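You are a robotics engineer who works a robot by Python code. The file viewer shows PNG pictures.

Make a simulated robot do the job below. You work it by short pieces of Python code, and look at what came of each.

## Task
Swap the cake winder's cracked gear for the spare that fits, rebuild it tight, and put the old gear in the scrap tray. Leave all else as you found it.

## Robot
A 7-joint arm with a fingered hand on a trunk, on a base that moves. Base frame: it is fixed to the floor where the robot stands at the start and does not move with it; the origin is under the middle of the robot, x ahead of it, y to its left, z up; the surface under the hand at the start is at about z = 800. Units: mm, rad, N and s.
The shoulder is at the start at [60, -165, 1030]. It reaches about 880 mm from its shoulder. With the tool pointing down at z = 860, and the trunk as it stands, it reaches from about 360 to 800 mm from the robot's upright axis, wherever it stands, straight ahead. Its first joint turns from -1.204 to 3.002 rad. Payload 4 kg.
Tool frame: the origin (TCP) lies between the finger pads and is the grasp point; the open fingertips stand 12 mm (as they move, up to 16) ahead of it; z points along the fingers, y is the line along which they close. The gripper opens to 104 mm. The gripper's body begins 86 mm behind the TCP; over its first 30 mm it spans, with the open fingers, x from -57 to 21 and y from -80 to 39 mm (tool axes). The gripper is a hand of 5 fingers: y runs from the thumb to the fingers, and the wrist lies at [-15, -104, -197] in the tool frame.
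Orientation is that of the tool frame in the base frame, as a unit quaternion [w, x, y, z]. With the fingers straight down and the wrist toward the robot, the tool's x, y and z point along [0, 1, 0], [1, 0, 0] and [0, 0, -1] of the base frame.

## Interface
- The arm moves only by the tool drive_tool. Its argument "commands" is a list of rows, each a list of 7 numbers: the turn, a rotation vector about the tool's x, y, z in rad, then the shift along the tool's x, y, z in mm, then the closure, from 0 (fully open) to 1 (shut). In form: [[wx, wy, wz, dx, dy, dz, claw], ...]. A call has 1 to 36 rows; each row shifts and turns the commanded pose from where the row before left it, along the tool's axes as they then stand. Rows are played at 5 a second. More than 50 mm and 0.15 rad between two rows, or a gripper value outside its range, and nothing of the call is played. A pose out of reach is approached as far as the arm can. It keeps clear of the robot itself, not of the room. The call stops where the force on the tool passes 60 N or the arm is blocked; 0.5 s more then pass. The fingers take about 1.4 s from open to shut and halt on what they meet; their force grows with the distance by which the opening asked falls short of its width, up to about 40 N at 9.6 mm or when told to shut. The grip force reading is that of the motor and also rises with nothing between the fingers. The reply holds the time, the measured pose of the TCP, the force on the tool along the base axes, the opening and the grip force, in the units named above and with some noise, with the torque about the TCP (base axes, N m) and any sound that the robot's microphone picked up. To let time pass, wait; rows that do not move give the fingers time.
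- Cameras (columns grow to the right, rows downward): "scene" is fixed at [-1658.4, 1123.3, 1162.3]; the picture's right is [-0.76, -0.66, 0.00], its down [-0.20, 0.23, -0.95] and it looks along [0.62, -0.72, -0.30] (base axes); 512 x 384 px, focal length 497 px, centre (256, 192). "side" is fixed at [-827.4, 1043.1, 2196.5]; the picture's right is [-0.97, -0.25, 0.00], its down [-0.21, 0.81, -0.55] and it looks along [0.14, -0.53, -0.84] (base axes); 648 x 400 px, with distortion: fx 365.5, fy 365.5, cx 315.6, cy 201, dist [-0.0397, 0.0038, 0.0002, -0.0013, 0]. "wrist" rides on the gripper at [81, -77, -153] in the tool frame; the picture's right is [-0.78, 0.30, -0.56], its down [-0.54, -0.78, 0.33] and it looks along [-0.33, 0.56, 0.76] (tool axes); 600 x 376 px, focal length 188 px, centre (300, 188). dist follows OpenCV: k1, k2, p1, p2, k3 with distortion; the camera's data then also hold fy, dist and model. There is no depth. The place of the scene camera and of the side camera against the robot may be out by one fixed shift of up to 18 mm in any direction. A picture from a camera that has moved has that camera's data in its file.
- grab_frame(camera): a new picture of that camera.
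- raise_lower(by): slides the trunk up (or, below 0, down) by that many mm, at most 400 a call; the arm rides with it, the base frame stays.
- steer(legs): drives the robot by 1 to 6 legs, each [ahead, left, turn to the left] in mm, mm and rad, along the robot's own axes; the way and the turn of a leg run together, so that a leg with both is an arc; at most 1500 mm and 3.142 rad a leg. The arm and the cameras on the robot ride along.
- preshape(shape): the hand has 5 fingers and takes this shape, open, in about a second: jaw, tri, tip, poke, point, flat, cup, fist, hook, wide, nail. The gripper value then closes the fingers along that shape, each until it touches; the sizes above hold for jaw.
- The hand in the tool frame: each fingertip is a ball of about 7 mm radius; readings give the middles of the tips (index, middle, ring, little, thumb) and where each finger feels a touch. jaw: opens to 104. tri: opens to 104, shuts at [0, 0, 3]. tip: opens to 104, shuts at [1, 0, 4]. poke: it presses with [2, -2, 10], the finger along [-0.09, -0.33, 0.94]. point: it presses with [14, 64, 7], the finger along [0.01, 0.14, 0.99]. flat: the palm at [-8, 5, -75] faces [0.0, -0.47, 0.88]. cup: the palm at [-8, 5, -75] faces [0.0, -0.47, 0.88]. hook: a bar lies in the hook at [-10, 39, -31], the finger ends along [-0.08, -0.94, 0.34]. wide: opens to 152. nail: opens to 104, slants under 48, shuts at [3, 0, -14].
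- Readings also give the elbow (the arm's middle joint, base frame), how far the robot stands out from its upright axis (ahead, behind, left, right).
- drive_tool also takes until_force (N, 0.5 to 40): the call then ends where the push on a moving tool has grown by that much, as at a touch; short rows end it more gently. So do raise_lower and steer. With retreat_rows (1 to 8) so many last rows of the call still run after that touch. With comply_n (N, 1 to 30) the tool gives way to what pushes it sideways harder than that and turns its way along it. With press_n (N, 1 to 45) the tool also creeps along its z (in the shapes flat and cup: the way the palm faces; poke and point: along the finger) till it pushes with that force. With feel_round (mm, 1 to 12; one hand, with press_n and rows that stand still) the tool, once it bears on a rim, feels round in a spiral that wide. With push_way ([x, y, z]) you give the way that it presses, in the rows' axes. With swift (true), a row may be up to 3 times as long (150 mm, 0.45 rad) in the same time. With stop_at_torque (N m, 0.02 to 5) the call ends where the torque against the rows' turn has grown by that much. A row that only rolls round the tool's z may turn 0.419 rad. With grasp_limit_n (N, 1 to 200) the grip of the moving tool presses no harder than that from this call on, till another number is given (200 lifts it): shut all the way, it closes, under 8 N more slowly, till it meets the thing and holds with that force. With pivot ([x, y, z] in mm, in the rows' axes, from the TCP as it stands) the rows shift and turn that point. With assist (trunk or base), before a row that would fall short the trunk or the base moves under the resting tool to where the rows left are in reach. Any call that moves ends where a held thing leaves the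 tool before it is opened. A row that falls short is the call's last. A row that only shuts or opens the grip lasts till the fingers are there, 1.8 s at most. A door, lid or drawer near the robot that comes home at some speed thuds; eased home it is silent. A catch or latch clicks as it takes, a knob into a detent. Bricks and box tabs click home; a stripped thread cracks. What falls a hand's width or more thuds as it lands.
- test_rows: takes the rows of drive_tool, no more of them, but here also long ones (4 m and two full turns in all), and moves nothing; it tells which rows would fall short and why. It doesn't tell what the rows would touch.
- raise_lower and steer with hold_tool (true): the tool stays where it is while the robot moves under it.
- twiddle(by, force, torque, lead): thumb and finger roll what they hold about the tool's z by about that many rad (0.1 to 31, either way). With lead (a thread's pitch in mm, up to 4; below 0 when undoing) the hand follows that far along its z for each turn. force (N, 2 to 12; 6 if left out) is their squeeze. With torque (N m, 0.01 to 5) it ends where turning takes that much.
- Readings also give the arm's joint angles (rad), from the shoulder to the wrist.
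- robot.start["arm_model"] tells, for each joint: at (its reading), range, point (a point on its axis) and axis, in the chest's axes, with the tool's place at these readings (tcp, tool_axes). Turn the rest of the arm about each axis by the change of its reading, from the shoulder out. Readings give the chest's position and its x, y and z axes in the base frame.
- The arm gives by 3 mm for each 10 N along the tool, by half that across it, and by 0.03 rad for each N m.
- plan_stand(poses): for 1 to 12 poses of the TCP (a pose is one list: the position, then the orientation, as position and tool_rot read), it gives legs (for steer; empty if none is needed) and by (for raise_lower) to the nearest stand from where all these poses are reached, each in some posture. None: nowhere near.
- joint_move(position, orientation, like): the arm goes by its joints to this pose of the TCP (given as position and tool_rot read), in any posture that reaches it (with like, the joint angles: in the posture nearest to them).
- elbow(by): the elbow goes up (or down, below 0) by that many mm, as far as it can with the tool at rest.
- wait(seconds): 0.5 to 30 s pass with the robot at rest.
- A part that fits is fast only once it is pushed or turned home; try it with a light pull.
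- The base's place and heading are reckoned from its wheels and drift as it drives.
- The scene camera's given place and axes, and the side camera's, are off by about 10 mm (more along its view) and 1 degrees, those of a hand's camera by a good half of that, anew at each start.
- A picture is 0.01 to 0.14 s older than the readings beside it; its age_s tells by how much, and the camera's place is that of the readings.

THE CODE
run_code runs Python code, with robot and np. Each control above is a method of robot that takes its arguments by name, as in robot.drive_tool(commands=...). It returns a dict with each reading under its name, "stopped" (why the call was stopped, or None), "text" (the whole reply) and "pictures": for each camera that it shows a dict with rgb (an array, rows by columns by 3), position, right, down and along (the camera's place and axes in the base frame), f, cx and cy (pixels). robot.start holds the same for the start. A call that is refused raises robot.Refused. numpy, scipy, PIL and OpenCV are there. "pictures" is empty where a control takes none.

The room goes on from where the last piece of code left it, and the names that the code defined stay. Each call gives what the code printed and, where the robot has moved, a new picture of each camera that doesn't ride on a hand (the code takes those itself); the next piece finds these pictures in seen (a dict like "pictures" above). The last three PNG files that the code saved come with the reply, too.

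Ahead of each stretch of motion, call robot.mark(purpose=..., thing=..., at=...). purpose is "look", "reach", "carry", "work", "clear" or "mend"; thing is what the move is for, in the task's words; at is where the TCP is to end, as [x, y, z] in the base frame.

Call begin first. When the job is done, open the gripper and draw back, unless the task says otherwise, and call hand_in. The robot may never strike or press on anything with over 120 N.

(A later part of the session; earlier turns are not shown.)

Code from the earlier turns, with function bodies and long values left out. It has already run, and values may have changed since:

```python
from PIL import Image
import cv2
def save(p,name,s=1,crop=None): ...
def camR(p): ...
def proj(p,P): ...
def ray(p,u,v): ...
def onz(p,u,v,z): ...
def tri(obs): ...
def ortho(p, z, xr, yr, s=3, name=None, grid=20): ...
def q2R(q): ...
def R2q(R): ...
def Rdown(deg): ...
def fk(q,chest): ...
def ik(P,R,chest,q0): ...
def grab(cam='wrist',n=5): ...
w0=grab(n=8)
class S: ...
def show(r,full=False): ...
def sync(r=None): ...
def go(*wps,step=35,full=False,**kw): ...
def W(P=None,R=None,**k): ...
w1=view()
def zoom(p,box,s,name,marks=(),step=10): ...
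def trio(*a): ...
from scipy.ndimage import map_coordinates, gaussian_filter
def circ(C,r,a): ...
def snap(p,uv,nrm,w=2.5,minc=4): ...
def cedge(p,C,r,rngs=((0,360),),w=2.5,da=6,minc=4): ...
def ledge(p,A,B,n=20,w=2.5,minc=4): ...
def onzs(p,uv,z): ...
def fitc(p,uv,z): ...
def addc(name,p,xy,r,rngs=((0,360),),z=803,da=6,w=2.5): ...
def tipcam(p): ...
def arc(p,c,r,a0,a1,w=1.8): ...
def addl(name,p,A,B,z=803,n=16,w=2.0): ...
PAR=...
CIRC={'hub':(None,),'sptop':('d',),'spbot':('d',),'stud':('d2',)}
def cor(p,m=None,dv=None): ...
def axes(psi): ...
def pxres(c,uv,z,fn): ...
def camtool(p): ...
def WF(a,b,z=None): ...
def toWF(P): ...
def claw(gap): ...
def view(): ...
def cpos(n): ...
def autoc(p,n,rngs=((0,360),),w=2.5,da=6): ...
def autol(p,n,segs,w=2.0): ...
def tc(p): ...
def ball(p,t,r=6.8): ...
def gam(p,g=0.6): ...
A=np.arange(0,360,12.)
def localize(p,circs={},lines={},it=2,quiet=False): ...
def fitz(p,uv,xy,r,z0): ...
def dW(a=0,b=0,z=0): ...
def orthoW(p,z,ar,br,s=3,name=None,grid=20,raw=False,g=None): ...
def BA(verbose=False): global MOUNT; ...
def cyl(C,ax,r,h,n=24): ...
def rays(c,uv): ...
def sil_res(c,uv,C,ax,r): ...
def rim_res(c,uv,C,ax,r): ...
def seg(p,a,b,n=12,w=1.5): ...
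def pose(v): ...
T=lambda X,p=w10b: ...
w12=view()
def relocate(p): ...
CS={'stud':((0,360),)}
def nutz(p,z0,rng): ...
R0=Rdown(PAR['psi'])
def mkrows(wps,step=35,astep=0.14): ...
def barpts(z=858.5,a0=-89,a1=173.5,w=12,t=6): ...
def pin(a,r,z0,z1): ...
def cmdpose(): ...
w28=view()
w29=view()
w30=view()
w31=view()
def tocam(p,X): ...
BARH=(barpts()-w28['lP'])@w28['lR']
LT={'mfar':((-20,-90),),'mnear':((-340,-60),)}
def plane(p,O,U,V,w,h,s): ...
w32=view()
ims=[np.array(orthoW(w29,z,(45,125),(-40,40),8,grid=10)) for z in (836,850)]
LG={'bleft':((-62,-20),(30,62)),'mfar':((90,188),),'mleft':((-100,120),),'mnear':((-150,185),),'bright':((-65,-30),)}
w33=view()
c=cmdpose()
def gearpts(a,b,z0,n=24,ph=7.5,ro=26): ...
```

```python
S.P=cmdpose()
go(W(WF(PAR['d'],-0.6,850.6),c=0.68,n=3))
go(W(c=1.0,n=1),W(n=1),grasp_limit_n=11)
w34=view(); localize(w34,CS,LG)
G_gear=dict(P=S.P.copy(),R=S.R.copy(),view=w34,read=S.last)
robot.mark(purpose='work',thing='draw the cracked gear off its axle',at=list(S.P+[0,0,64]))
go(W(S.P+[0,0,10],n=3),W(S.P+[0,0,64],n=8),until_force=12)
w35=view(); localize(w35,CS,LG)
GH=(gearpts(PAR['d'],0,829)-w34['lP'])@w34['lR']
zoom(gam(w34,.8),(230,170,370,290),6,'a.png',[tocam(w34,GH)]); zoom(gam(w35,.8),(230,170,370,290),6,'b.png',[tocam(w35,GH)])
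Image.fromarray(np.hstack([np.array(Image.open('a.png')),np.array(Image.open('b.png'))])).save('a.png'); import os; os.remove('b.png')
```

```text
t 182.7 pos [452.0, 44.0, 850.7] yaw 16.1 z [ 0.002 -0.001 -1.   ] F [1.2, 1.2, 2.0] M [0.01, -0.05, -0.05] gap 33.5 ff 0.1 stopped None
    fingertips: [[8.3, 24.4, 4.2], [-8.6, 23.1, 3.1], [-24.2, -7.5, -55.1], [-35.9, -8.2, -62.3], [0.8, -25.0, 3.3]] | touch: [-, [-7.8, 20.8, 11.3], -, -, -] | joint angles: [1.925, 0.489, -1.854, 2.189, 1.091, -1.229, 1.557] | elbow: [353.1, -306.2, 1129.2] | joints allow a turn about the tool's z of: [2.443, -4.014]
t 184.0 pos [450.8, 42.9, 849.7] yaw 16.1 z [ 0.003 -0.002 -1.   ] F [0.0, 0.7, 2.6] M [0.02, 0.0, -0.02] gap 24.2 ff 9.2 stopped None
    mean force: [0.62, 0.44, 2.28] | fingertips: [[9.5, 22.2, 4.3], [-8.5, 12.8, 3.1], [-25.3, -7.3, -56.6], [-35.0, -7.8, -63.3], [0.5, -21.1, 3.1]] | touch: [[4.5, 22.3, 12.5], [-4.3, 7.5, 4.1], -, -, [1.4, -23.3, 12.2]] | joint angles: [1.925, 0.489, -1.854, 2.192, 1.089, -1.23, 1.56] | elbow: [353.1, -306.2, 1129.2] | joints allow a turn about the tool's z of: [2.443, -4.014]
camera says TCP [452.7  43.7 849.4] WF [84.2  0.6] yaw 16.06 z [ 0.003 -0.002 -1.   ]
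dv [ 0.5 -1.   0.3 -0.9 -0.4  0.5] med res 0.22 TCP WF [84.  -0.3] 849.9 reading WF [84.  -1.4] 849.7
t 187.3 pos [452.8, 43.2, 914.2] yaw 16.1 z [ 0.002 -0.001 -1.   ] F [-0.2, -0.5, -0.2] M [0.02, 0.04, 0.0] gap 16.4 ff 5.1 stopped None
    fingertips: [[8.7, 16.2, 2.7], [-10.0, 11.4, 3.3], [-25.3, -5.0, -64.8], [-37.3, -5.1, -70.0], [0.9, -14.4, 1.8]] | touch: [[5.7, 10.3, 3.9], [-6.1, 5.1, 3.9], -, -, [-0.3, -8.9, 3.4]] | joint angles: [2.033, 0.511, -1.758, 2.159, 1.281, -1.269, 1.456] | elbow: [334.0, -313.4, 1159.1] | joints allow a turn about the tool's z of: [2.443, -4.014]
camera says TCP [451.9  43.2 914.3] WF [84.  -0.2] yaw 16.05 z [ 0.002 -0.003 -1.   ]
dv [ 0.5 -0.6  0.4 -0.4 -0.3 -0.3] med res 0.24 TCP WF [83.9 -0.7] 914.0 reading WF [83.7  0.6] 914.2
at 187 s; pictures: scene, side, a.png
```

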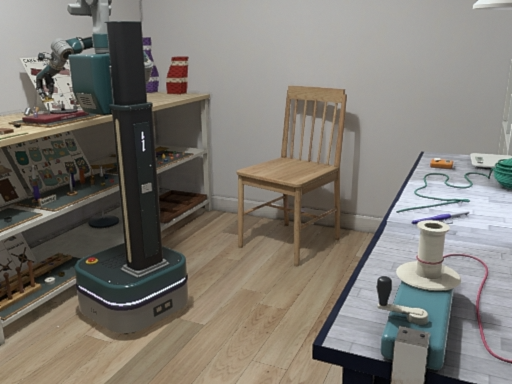

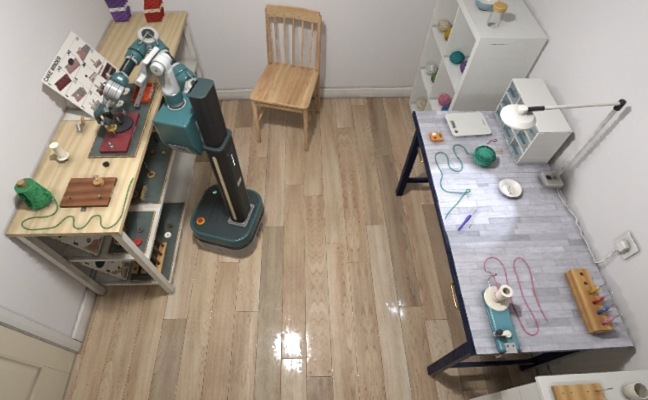

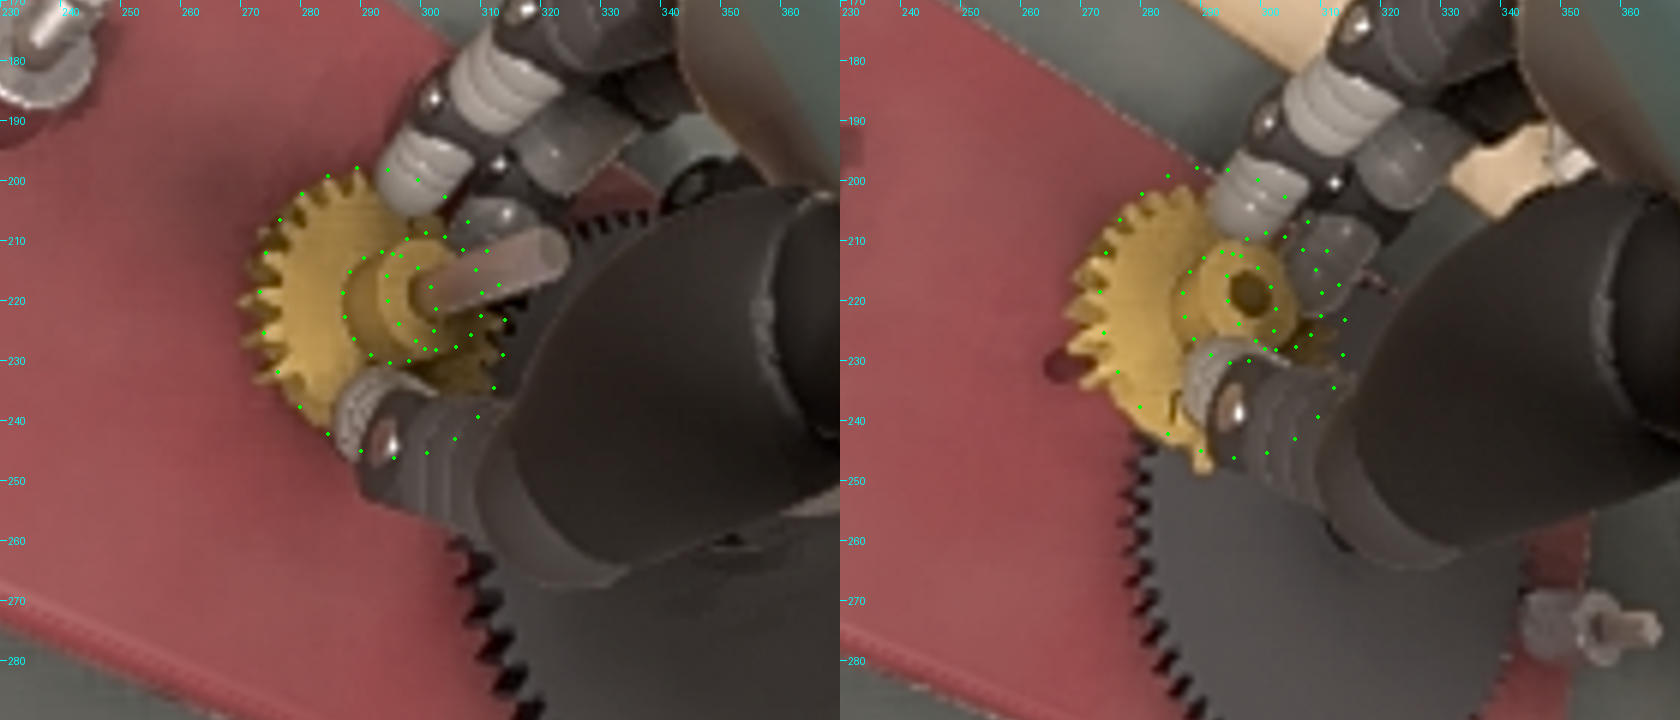

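```python
S.P=cmdpose(); OG=(-130,28)
robot.mark(purpose='carry',thing='the cracked gear, to the mat beside the spares',at=list(WF(*OG,832)))
go(W(WF(40,18,920)),W(WF(-70,28,912)),W(WF(-122,28,880)),W(WF(*OG,842),n=3),step=28)
w36=view()
r=go(W(S.P+[0,0,-16],n=9),until_force=2.5)
w37=view(); save(w37,'a.png',2.6)
```

```text
t 190.0 pos [538.9, -154.9, 841.0] yaw 16.1 z [ 0.002 -0.001 -1.   ] F [-0.4, 0.5, -0.5] M [-0.01, -0.03, -0.02] gap 11.7 ff 8.1 stopped None
    fingertips: [[8.9, 14.1, 3.2], [-9.2, 9.7, 4.0], [-26.2, -3.9, -64.9], [-37.5, -5.0, -70.5], [1.4, -15.1, 3.3]] | touch: [[5.8, 8.3, 4.7], [-4.8, 6.0, 5.8], -, -, [1.2, -10.2, 4.4]] | joint angles: [1.883, 1.028, -1.911, 2.033, 1.194, -0.972, 0.873] | elbow: [245.1, -447.8, 1082.0] | joints allow a turn about the tool's z of: [2.443, -3.491]
camera says TCP [ 538.8 -156.4  841.7] WF [-131.9   28.1] yaw 16.02 z [ 0.002 -0.001 -1.   ]
t 192.2 pos [538.4, -154.1, 832.0] yaw 16.1 z [ 0.002 -0.001 -1.   ] F [-0.2, -0.7, 0.1] M [-0.02, -0.03, -0.05] gap 11.8 ff 9.5 stopped stopped in row 8: the force on the tool changed by as much as was asked; the commanded pose now lies on the row's line, as far along as the tool got
    fingertips: [[8.4, 13.3, 3.6], [-7.7, 8.6, 4.8], [-26.2, -3.9, -64.9], [-37.5, -5.0, -70.5], [1.4, -15.1, 3.3]] | touch: [[5.3, 10.0, 3.3], [-4.9, 6.2, 6.1], -, -, [1.3, -10.1, 3.0]] | joint angles: [1.859, 1.028, -1.913, 2.037, 1.162, -0.96, 0.89] | elbow: [246.7, -445.8, 1075.8] | joints allow a turn about the tool's z of: [2.618, -3.491] | stopped in row 8: the force on the tool changed by as much as was asked; the commanded pose now lies on the row's line, as far along as the tool got
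camera says TCP [ 538.9 -155.2  831.8] WF [-130.7   28.6] yaw 15.91 z [ 0.002 -0.003 -1.   ]
at 192 s; pictures: scene, side, a.png
```

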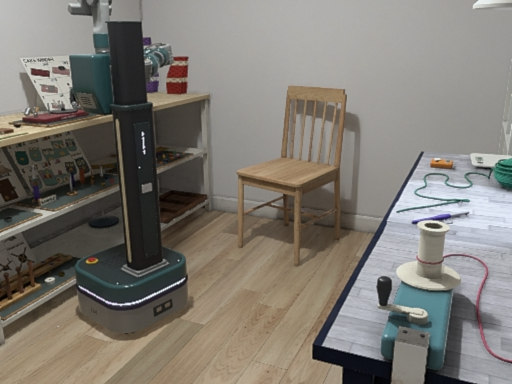

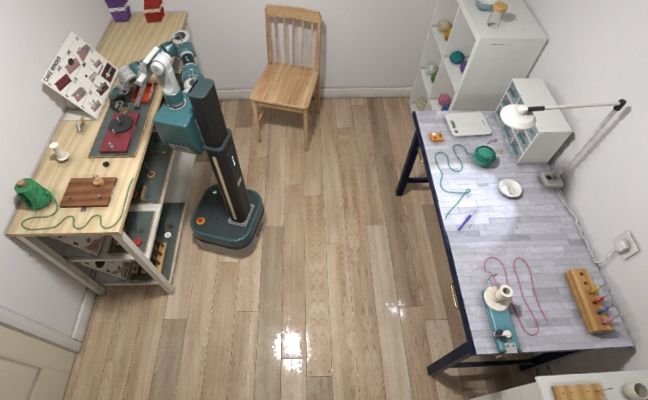

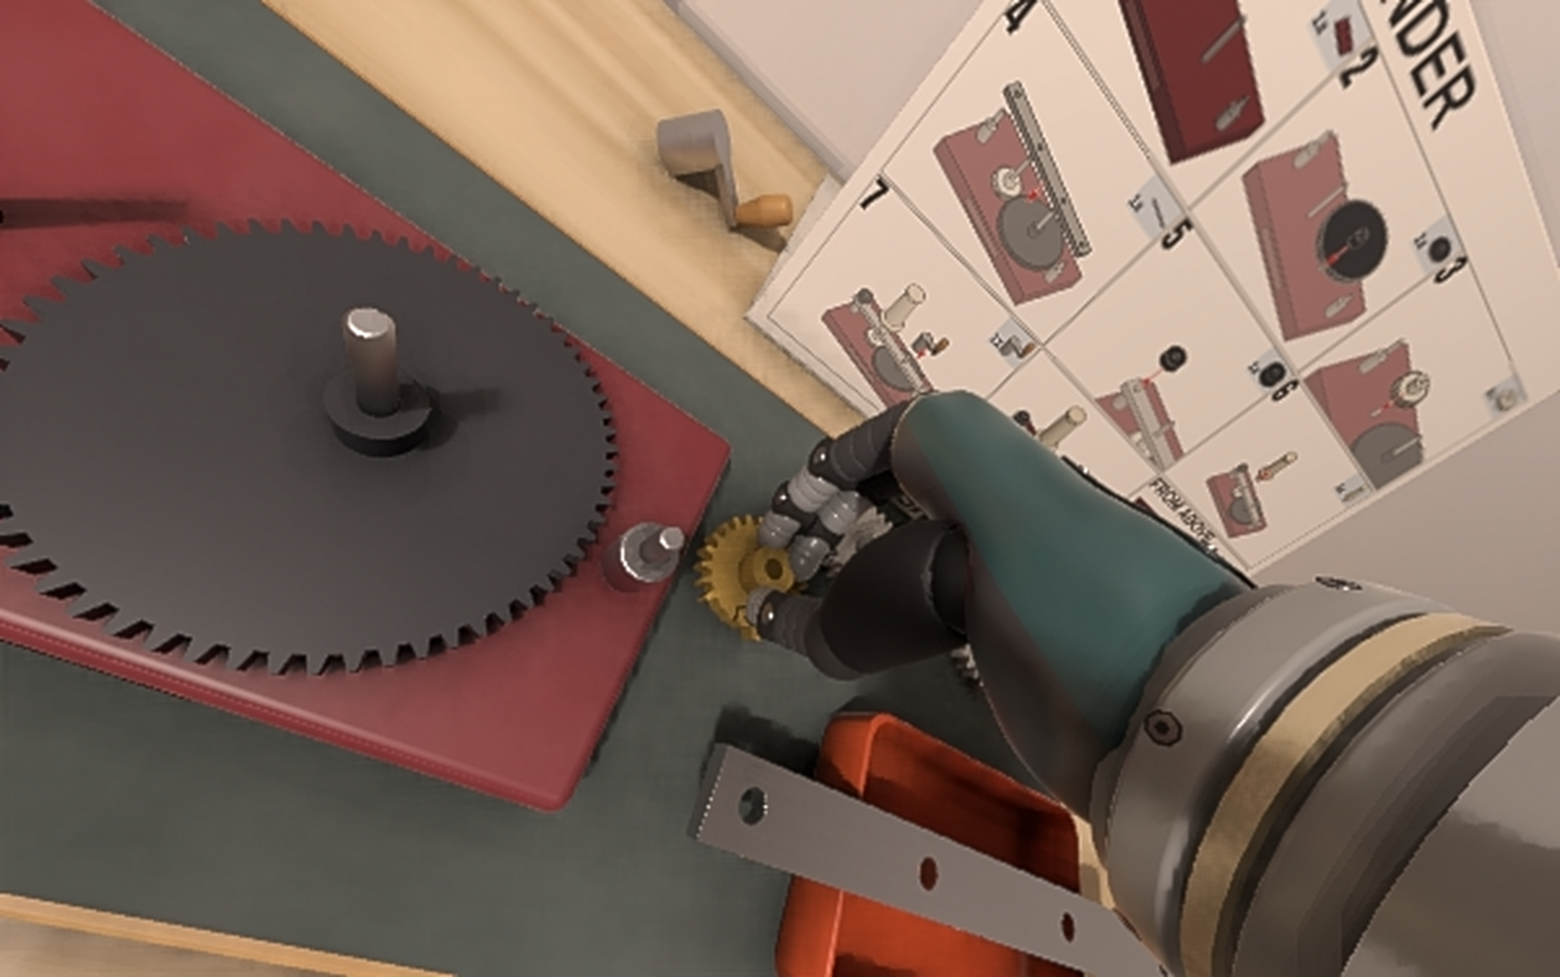

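```python
PK_old=dict(P=cmdpose(),R=S.R.copy(),view=w37,read=S.last)
robot.mark(purpose='clear',thing='let go of the cracked gear',at=list(S.P+[0,0,22]))
go(W(c=0.68,n=1))
S.P=cmdpose()
robot.mark(purpose='reach',thing='the 24-tooth spare gear',at=list(WF(-183.5,70,830)))
go(W(S.P+[0,0,20],n=2),W(WF(-170,60,858),n=2),W(WF(-183.5,70,852),n=1))
w38=view()
CIRC['ax0']=(None,); PAR.update(ax0_z=882.,ax0_r=3.0); CIRC['pin']=('d3',); PAR.update(d3=-76.,pin_z=868.,pin_r=3.0)
localize(w38,{},{'mfar':((-10,-110),),'mnear':((-200,-30),)})
zoom(gam(w38,.8),(230,170,370,290),9,'a.png',[proj(cor(w38),gearpts(-183.5,70,807.5))]); zoom(w38,(0,0,600,376),2.6,'b.png',w38['marks'],step=50)
```

```text
t 193.9 pos [538.3, -153.9, 831.8] yaw 16.1 z [ 0.002 -0.001 -1.   ] F [-0.2, 0.0, -0.3] M [0.02, 0.02, -0.01] gap 33.0 ff 0.1 stopped None
    mean force: [0.04, -0.27, 0.32] | fingertips: [[8.5, 24.0, 3.4], [-8.0, 24.5, 3.8], [-24.6, -7.3, -55.8], [-36.9, -8.3, -61.5], [-0.3, -24.8, 2.9]] | joint angles: [1.859, 1.026, -1.913, 2.039, 1.162, -0.96, 0.89] | elbow: [246.7, -445.8, 1075.8] | joints allow a turn about the tool's z of: [2.618, -3.491]
t 195.4 pos [593.1, -194.2, 850.4] yaw 16.1 z [-0.002  0.001 -1.   ] F [-0.1, 0.4, 0.1] M [0.03, 0.01, 0.0] gap 33.0 ff 0.0 stopped None
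    fingertips: [[8.5, 24.0, 3.4], [-8.0, 24.5, 3.8], [-24.6, -7.3, -55.8], [-36.9, -8.3, -61.5], [-0.3, -24.8, 2.9]] | joint angles: [1.847, 1.007, -1.868, 1.808, 1.332, -0.927, 0.628] | elbow: [253.0, -440.9, 1078.6] | joints allow a turn about the tool's z of: [2.793, -2.967]
camera says TCP [ 593.5 -193.6  850.1] WF [-182.7   70.4] yaw 16.14 z [-0.001 -0.004 -1.   ]
Traceback (most recent call last):
  File "code51", line 9, in <module>
    localize(w38,{},{'mfar':((-10,-110),),'mnear':((-200,-30),)})
    ~~~~~~~~^^^^^^^^^^^^^^^^^^^^^^^^^^^^^^^^^^^^^^^^^^^^^^^^^^^^^
  File "code14", line 6, in localize
    cu={n:autoc(p,n,r,w=3 if k==0 else 1.5,da=20 if PAR[n+'_r']<6 else 6) for n,r in circs.items()}; lu={n:autol(p,n,s,w=3 if k==0 else 1.5) for n,s in lines.items()}
                                                                                                           ~~~~~^^^^^^^^^^^^^^^^^^^^^^^^^^^^
  File "code11", line 15, in autol
    uv=np.vstack(out); L.setdefault(n,{})[id(p)]=(p,uv); return uv
ValueError: need at least one array to concatenate
at 195 s; pictures: scene, side
```

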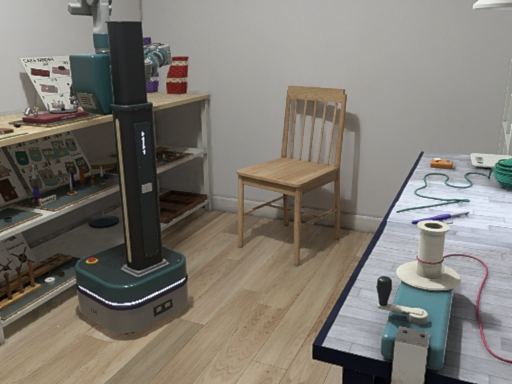

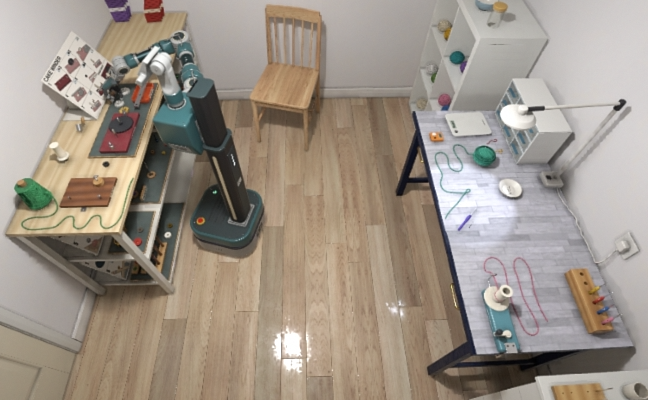

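```python
w38['dv']=np.zeros(6); w38['lP']=w38['tP']; w38['lR']=w38['tR']
zoom(gam(w38,.9),(230,170,370,290),9,'a.png',[proj(cor(w38),gearpts(-183.5,70,807.5))]); zoom(w38,(0,0,600,376),2.6,'b.png',step=50)
```

```text
at 195 s; pictures: a.png, b.png
```

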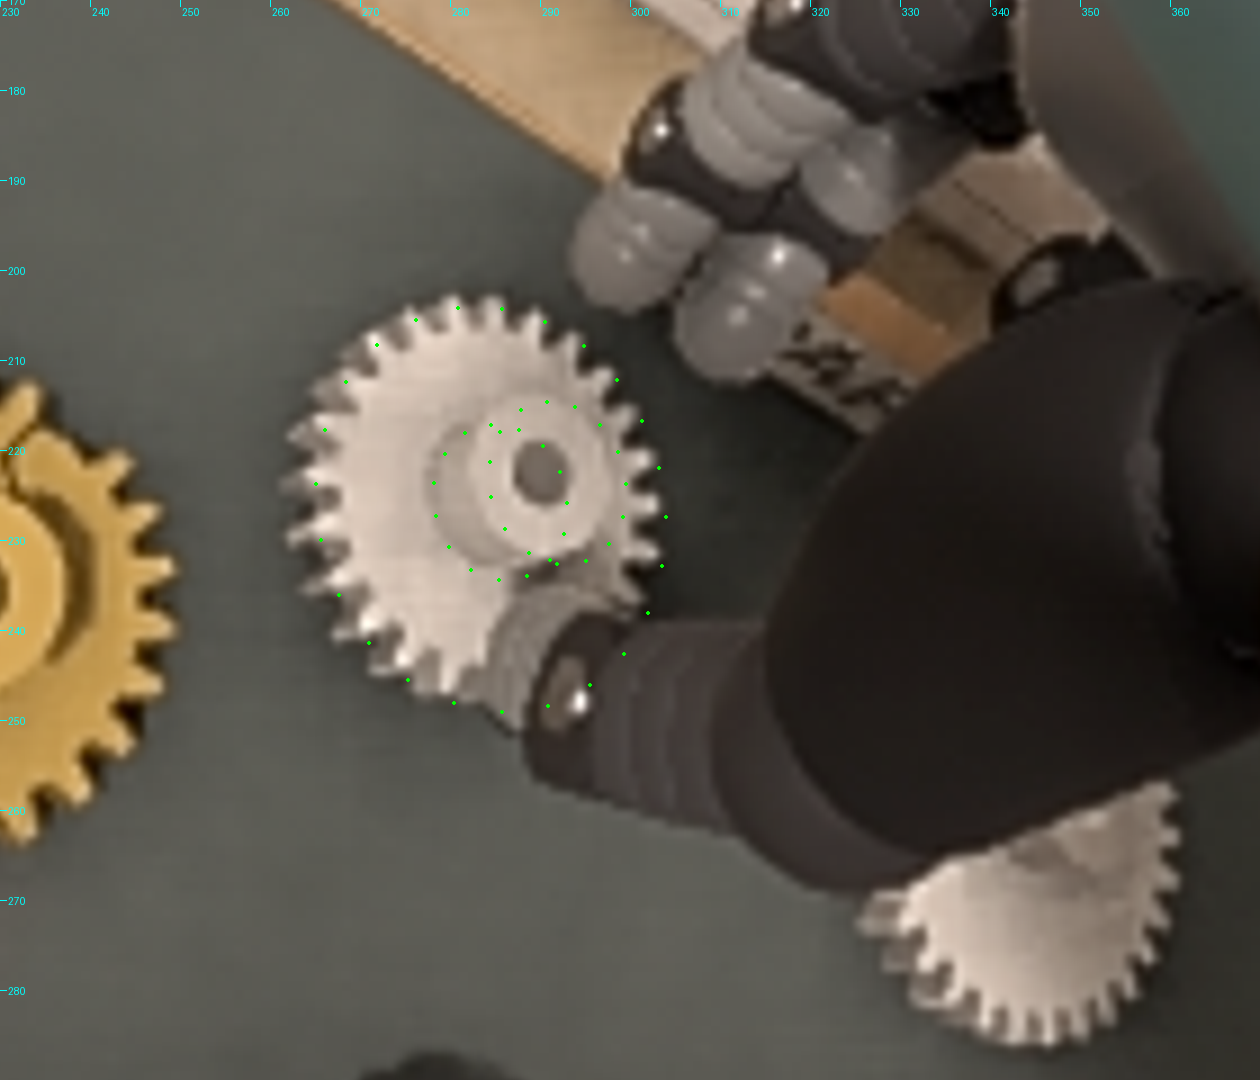

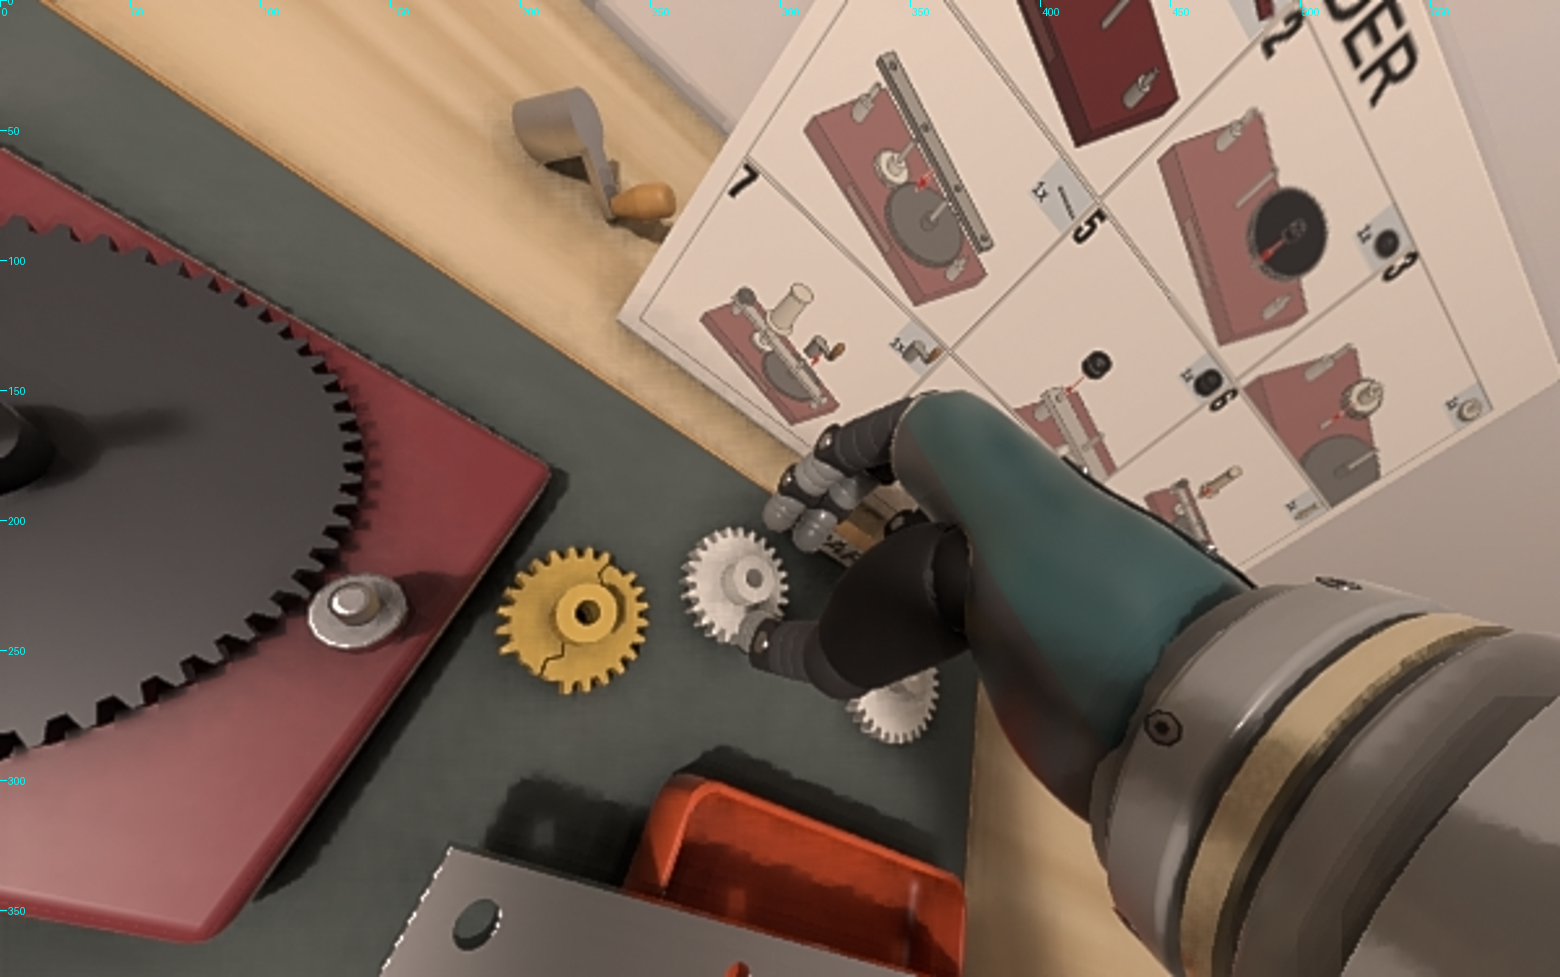

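```python
def phase(c,C,r,n,rng=(0,360),ch=None):
    a=np.arange(rng[0],rng[1],0.5); uv=proj(c,circ(C,r,a))-.5; img=c['rgb'].astype(float)
    I=map_coordinates(img[...,1] if ch is None else ch(img),[uv[:,1],uv[:,0]],order=1); I=I-I.mean(); z=(I*np.exp(1j*n*np.radians(a))).sum()
    return np.degrees(np.angle(z))/n, abs(z)/len(a)
c=cor(w38)
for nm,a0,b0 in (('spare',-183,70),('old',-130.5,28)):
    C=WF(a0,b0,829.5); uv=cedge(c,C,4.3,w=2,da=15); v,e=fitc(c,uv,829.5); print(nm,'bore',toWF(v[:2]).round(1),v[2].round(2),e.round(2))
    C=np.r_[v[:2],816.3]
    print([ (n,round(phase(c,C,24.3,n,(-100,170))[1],1)) for n in (22,23,24,25,26)], 'phase vs +a',(phase(c,C,24.3,24,(-100,170))[0]-PAR['psi']-90)%15)
    if nm=='spare': SP=v[:2].copy()
print('old gear on its axle',(phase(cor(w33),WF(PAR['d'],0,838),24.3,24,(-10,150))[0]-PAR['psi']-90)%15)
print('in tool',(np.r_[SP,829.5]-w38['tP'])@w38['tR']); cp=cmdpose(); print(toWF(cp),cp[2])
```

```text
spare bore [-181.3   70.2] 4.13 0.08
[(22, np.float64(7.3)), (23, np.float64(8.8)), (24, np.float64(22.6)), (25, np.float64(11.7)), (26, np.float64(10.5))] phase vs +a 6.915856227327453
old bore [-131.4   28.3] 5.1 1.34
[(22, np.float64(4.1)), (23, np.float64(4.6)), (24, np.float64(3.7)), (25, np.float64(5.0)), (26, np.float64(3.5))] phase vs +a 0.6701075341016605
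old gear on its axle 7.596757754821539
in tool [ 1.51934146 -0.13075704 20.58232889]
[-183.47229797   69.75741497] 851.9384956227623
at 195 s; pictures: scene, side
```

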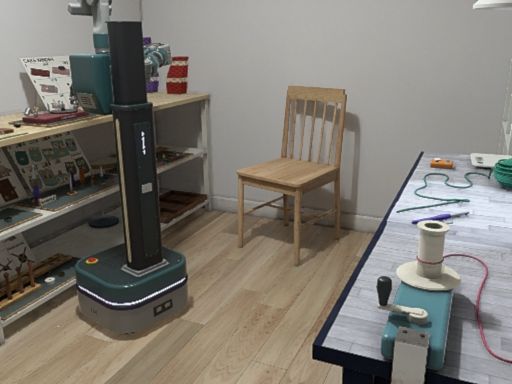

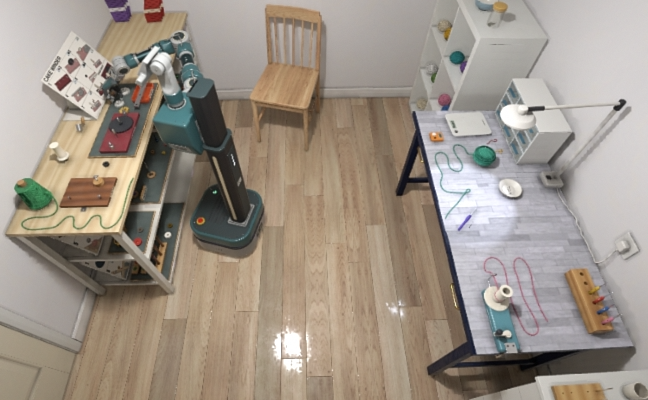

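```python
S.P=cp
go(W(WF(-182.3,69.8,830.8),c=0.72,n=3))
w39=view()
go(W(c=1.0,n=1),W(n=2),grasp_limit_n=10)
w40=view()
def bore(p,z0,xy=(0,0)):
    c=tc(p); uv=cedge(c,np.array([xy[0],xy[1],z0]),4.2,w=2.5,da=15); v,e=fitc(c,uv,z0); uv=cedge(c,np.array([v[0],v[1],z0]),v[2],w=1.2,da=15); v,e=fitc(c,uv,z0); return v,e,uv
for p in (w39,w40): print(bore(p,p['tP'][2]-829.5)[:2])
zoom(gam(w39,.9),(250,180,350,270),8,'a.png'); zoom(gam(w40,.9),(250,180,350,270),8,'b.png')
Image.fromarray(np.hstack([np.array(Image.open('a.png')),np.array(Image.open('b.png'))])).save('a.png'); os.remove('b.png')
```

```text
t 196.5 pos [592.8, -192.2, 830.6] yaw 16.1 z [ 0.002 -0.001 -1.   ] F [0.2, 0.2, -0.3] M [0.01, 0.02, 0.01] gap 30.6 ff 0.1 stopped None
    fingertips: [[8.4, 21.4, 3.4], [-9.7, 21.8, 2.9], [-25.0, -6.8, -54.1], [-36.1, -8.6, -61.7], [-0.5, -21.7, 1.8]] | joint angles: [1.833, 1.0, -1.909, 1.81, 1.292, -0.878, 0.66] | elbow: [252.4, -441.7, 1073.2] | joints allow a turn about the tool's z of: [2.793, -2.967]
camera says TCP [ 594.6 -192.7  829.7] WF [-182.2   71.7] yaw 16.07 z [ 0.001 -0.002 -1.   ]
t 198.2 pos [592.8, -192.3, 830.6] yaw 16.1 z [ 0.002 -0.001 -1.   ] F [0.3, -0.3, -0.2] M [0.01, 0.02, -0.01] gap 14.1 ff 7.4 stopped None
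    mean force: [-0.1, -0.04, 0.13] | fingertips: [[9.1, 13.0, 3.7], [-9.2, 11.9, 4.0], [-25.1, -7.4, -60.3], [-36.3, -7.3, -65.7], [-0.1, -15.5, 2.8]] | touch: [[5.9, 8.4, 4.7], [-6.1, 7.9, 4.8], -, -, [0.1, -9.1, 3.5]] | joint angles: [1.831, 1.002, -1.909, 1.81, 1.292, -0.878, 0.66] | elbow: [252.4, -441.7, 1073.2] | joints allow a turn about the tool's z of: [2.793, -2.967]
camera says TCP [ 594.5 -192.8  829.7] WF [-182.3   71.6] yaw 16.05 z [ 0.001 -0.002 -1.   ]
(array([ 1.08073548, -0.99952977,  4.10489231]), np.float64(0.1392844295008979))
(array([ 1.28251751, -0.73003729,  3.84941377]), np.float64(0.29133705644277397))
at 198 s; pictures: scene, side, a.png
```

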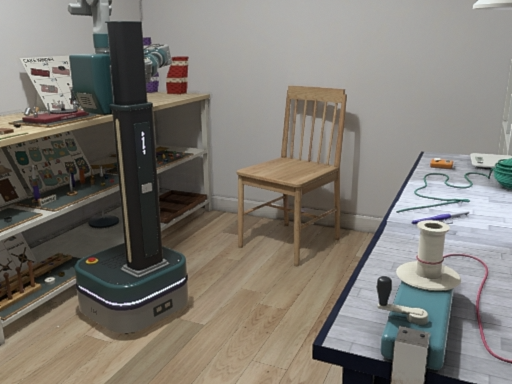

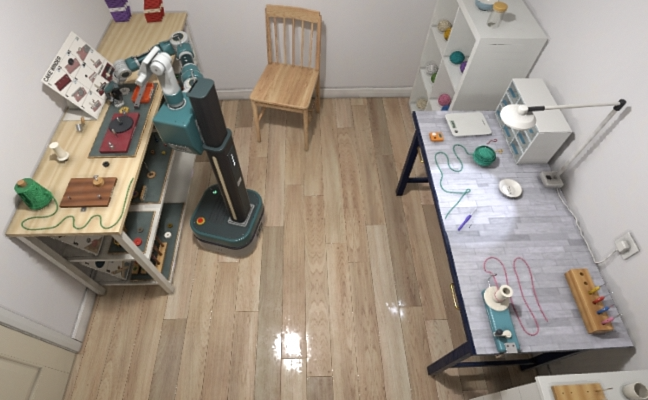

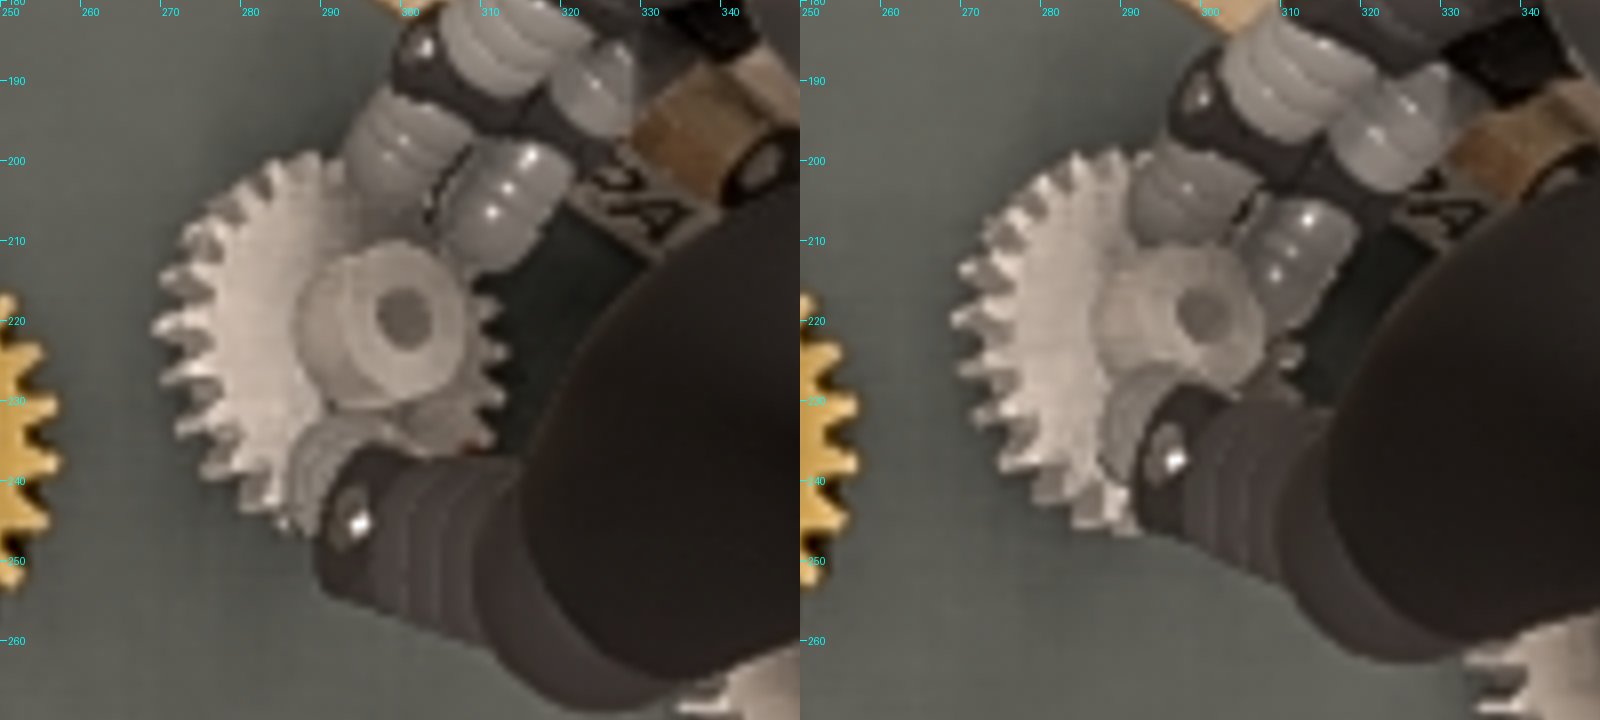

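```python
S.P=cmdpose()
robot.mark(purpose='carry',thing='the spare gear, onto its axle',at=list(WF(PAR['d']-1,0.6,851)))
go(W(S.P+[0,0,25],n=2),W(WF(-150,66,895)),W(WF(-50,52,918)),W(WF(50,20,920)),W(WF(PAR['d']-0.9,0.5,915),n=2),W(WF(PAR['d']-0.9,0.5,909),n=1),step=30)
w41=view(); localize(w41,CS,LG); cp=cmdpose(); print('cmd',toWF(cp).round(1),cp[2].round(1)); print(bore(w41,0.5,(1,-1))[:2])
def gearT(x,y,ztop,ph):  # gear in the tool frame
    C=np.array([x,y,ztop+13]); return np.vstack([circ(C,26,ph+np.arange(24)*15.),circ(C-[0,0,13],10,A[::2]),circ(C-[0,0,13],4.2,A[::3]),circ(C+[0,0,9],26,ph+np.arange(24)*15.)])
zoom(gam(w41,.9),(250,180,350,270),12,'a.png',[tocam(w41,gearT(1,-0.6,0.7,-7)),proj(cor(w41),pin(PAR['d'],4,828,882))])
```

```text
t 201.7 pos [452.8, 42.6, 909.7] yaw 16.1 z [ 0.002 -0.001 -1.   ] F [0.2, -0.1, -1.2] M [-0.01, -0.02, 0.03] gap 13.6 ff 8.8 stopped None
    fingertips: [[8.5, 12.4, 3.9], [-7.7, 10.6, 3.0], [-26.1, -4.3, -65.7], [-37.4, -4.8, -70.9], [0.5, -15.5, 2.5]] | touch: [[6.2, 8.4, 4.1], [-5.7, 7.1, 3.2], -, -, [0.0, -9.3, 3.1]] | joint angles: [2.03, 0.513, -1.772, 2.159, 1.267, -1.257, 1.459] | elbow: [338.0, -313.8, 1161.8] | joints allow a turn about the tool's z of: [2.443, -4.014]
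camera says TCP [453.1  41.1 908.6] WF [81.6  0.3] yaw 16.07 z [ 0.001 -0.004 -1.   ]
dv [ 0.3 -3.  -0.3  0.2  0.6  0.3] med res 0.3 TCP WF [82.2  0.7] 908.8 reading WF [83.2  0.5] 909.7
cmd [84.3  0.7] 909.1
(array([ 1.43746133, -0.49803117,  4.07481641]), np.float64(0.1327587557796797))
at 202 s; pictures: scene, side, a.png
```

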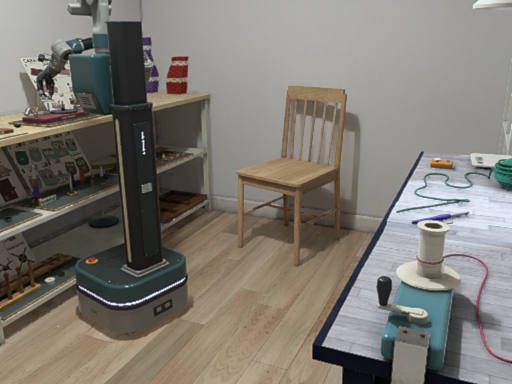

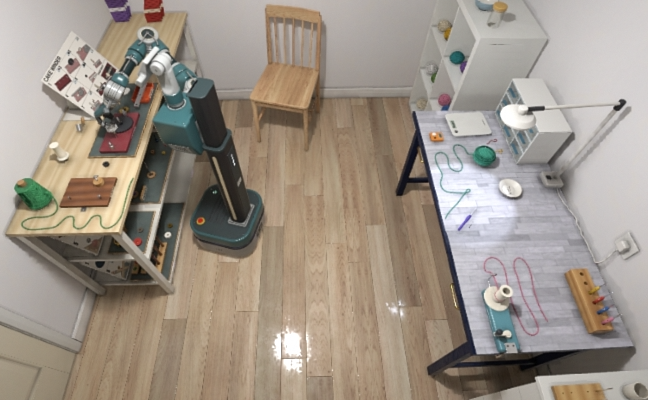

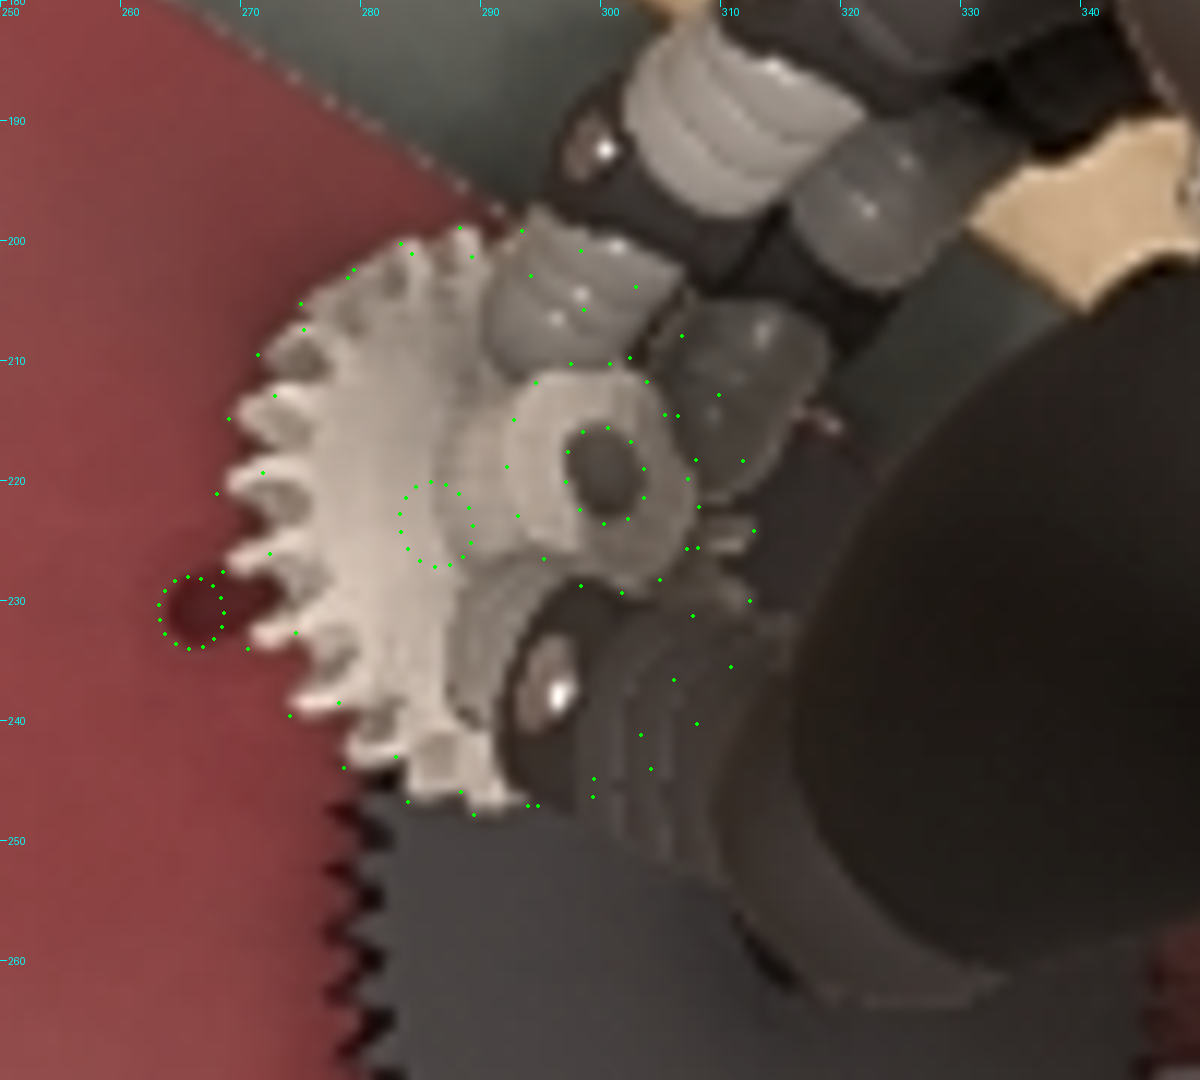

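```python
S.P=cp
r=go(W(WF(83.4,0.6,906),n=2),W(WF(83.4,0.6,896),n=5),W(WF(83.6,0.5,864),n=7),until_force=4)
w42=view(); localize(w42,CS,LG); cp=cmdpose(); print('cmd',toWF(cp).round(1),cp[2].round(1))
zoom(gam(w42,.8),(250,180,350,270),12,'a.png',[tocam(w42,gearT(1.4,-0.5,0.5,-7)),proj(cor(w42),circ(WF(PAR['d'],0,882),3,A[::2]))])
```

```text
t 203.4 pos [454.5, 41.8, 904.5] yaw 16.1 z [ 0.002 -0.001 -1.   ] F [0.0, -0.1, 1.0] M [-0.01, 0.01, 0.03] gap 14.5 ff 10.7 stopped stopped in row 6: the force on the tool changed by as much as was asked; the commanded pose now lies on the row's line, as far along as the tool got
    fingertips: [[8.0, 13.2, 3.5], [-9.0, 10.2, 3.0], [-26.1, -4.3, -65.7], [-37.4, -4.8, -70.9], [0.1, -14.8, 2.0]] | touch: [[4.6, 8.4, 2.9], [-6.1, 6.5, 2.9], -, -, [-0.8, -10.0, 3.4]] | joint angles: [2.018, 0.513, -1.777, 2.162, 1.25, -1.255, 1.466] | elbow: [337.7, -316.6, 1157.8] | joints allow a turn about the tool's z of: [2.443, -4.014] | stopped in row 6: the force on the tool changed by as much as was asked; the commanded pose now lies on the row's line, as far along as the tool got
camera says TCP [455.3  41.9 903.9] WF [81.8  2.7] yaw 16.1 z [ 0.001 -0.003 -1.   ]
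dv [ 0.3 -1.9 -0.4 -1.7 -0.6 -0.3] med res 0.26 TCP WF [81.7  1. ] 903.6 reading WF [81.9  1.9] 904.5
cmd [83.1  0.4] 904.2
at 203 s; pictures: scene, side, a.png
```

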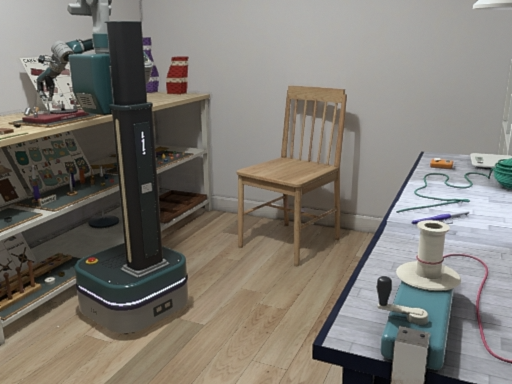

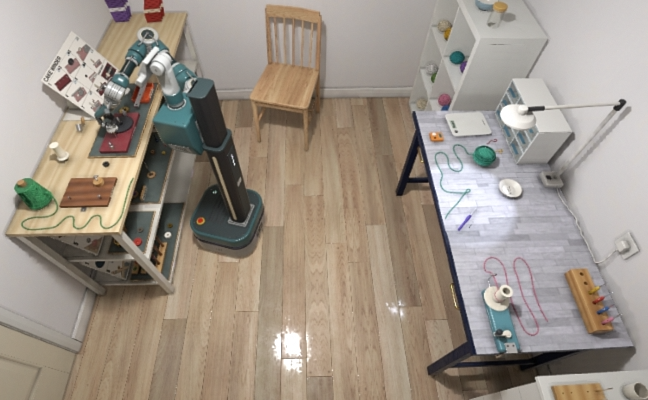

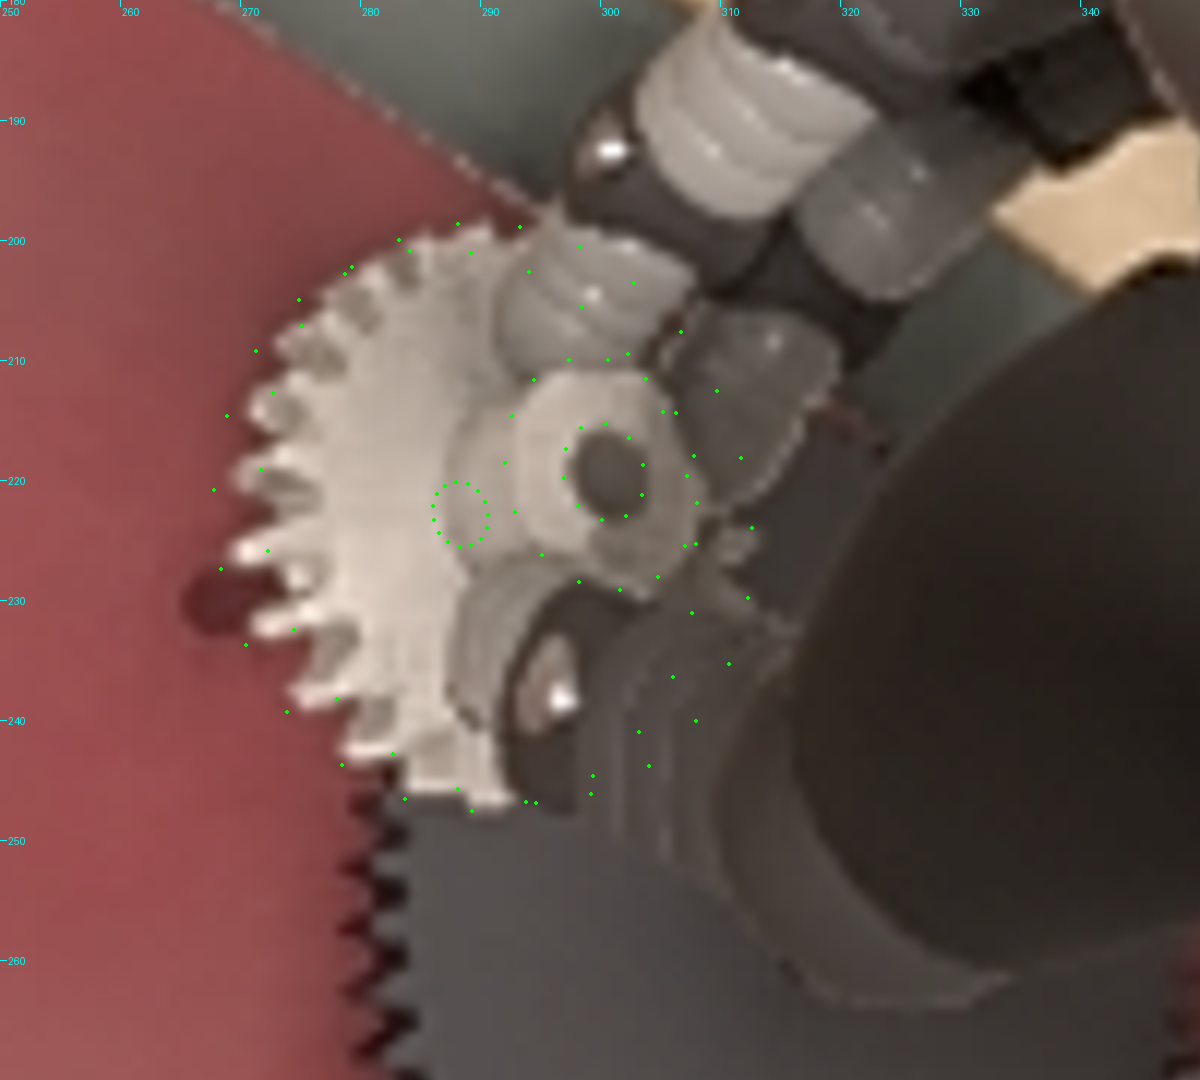

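```python
print(bore(w42,0.5,(1,-1))[:2])
S.P=cp; P=S.P+dW(2.2,-0.6,0)
robot.mark(purpose='work',thing='slide the spare gear down its axle',at=list(WF(84,0.6,851)))
r=go(W(P+[0,0,0.8],n=2),W(P+[0,0,-8],n=5),W(P+[0,0,-40],n=7),until_force=4)
w43=view(); localize(w43,CS,LG); cp=cmdpose(); print('cmd',toWF(cp).round(1),cp[2].round(1))
zoom(gam(w43,.8),(250,180,350,270),12,'a.png',[tocam(w43,gearT(0.6,-0.6,0.5,-7)),proj(cor(w43),circ(WF(PAR['d'],0,882),3,A[::2]))])
```

```text
(array([ 0.6775292 , -0.5178039 ,  4.03044168]), np.float64(0.12452631918127009))
t 206.6 pos [452.4, 44.9, 864.0] yaw 16.1 z [ 0.002 -0.001 -1.   ] F [0.2, -0.8, 0.8] M [0.01, -0.04, -0.01] gap 14.4 ff 9.8 stopped None
    fingertips: [[8.1, 11.3, 3.0], [-9.0, 9.5, 2.9], [-26.1, -4.3, -65.7], [-37.4, -4.8, -70.9], [-0.8, -15.2, 1.4]] | touch: [[4.8, 7.6, 2.8], [-6.9, 6.8, 3.0], -, -, [-1.0, -9.6, 3.0]] | joint angles: [1.936, 0.496, -1.827, 2.187, 1.122, -1.243, 1.538] | elbow: [348.6, -311.4, 1133.2] | joints allow a turn about the tool's z of: [2.443, -4.014]
camera says TCP [453.   43.7 862.6] WF [84.1  1. ] yaw 16.12 z [-0.001 -0.002 -1.   ]
dv [ 0.7 -2.3 -0.7 -0.8 -0.3 -0.8] med res 0.23 TCP WF [84.1  0.2] 861.8 reading WF [85.5  0.7] 864.0
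cmd [85.   0.3] 862.9
at 207 s; pictures: scene, side, a.png
```

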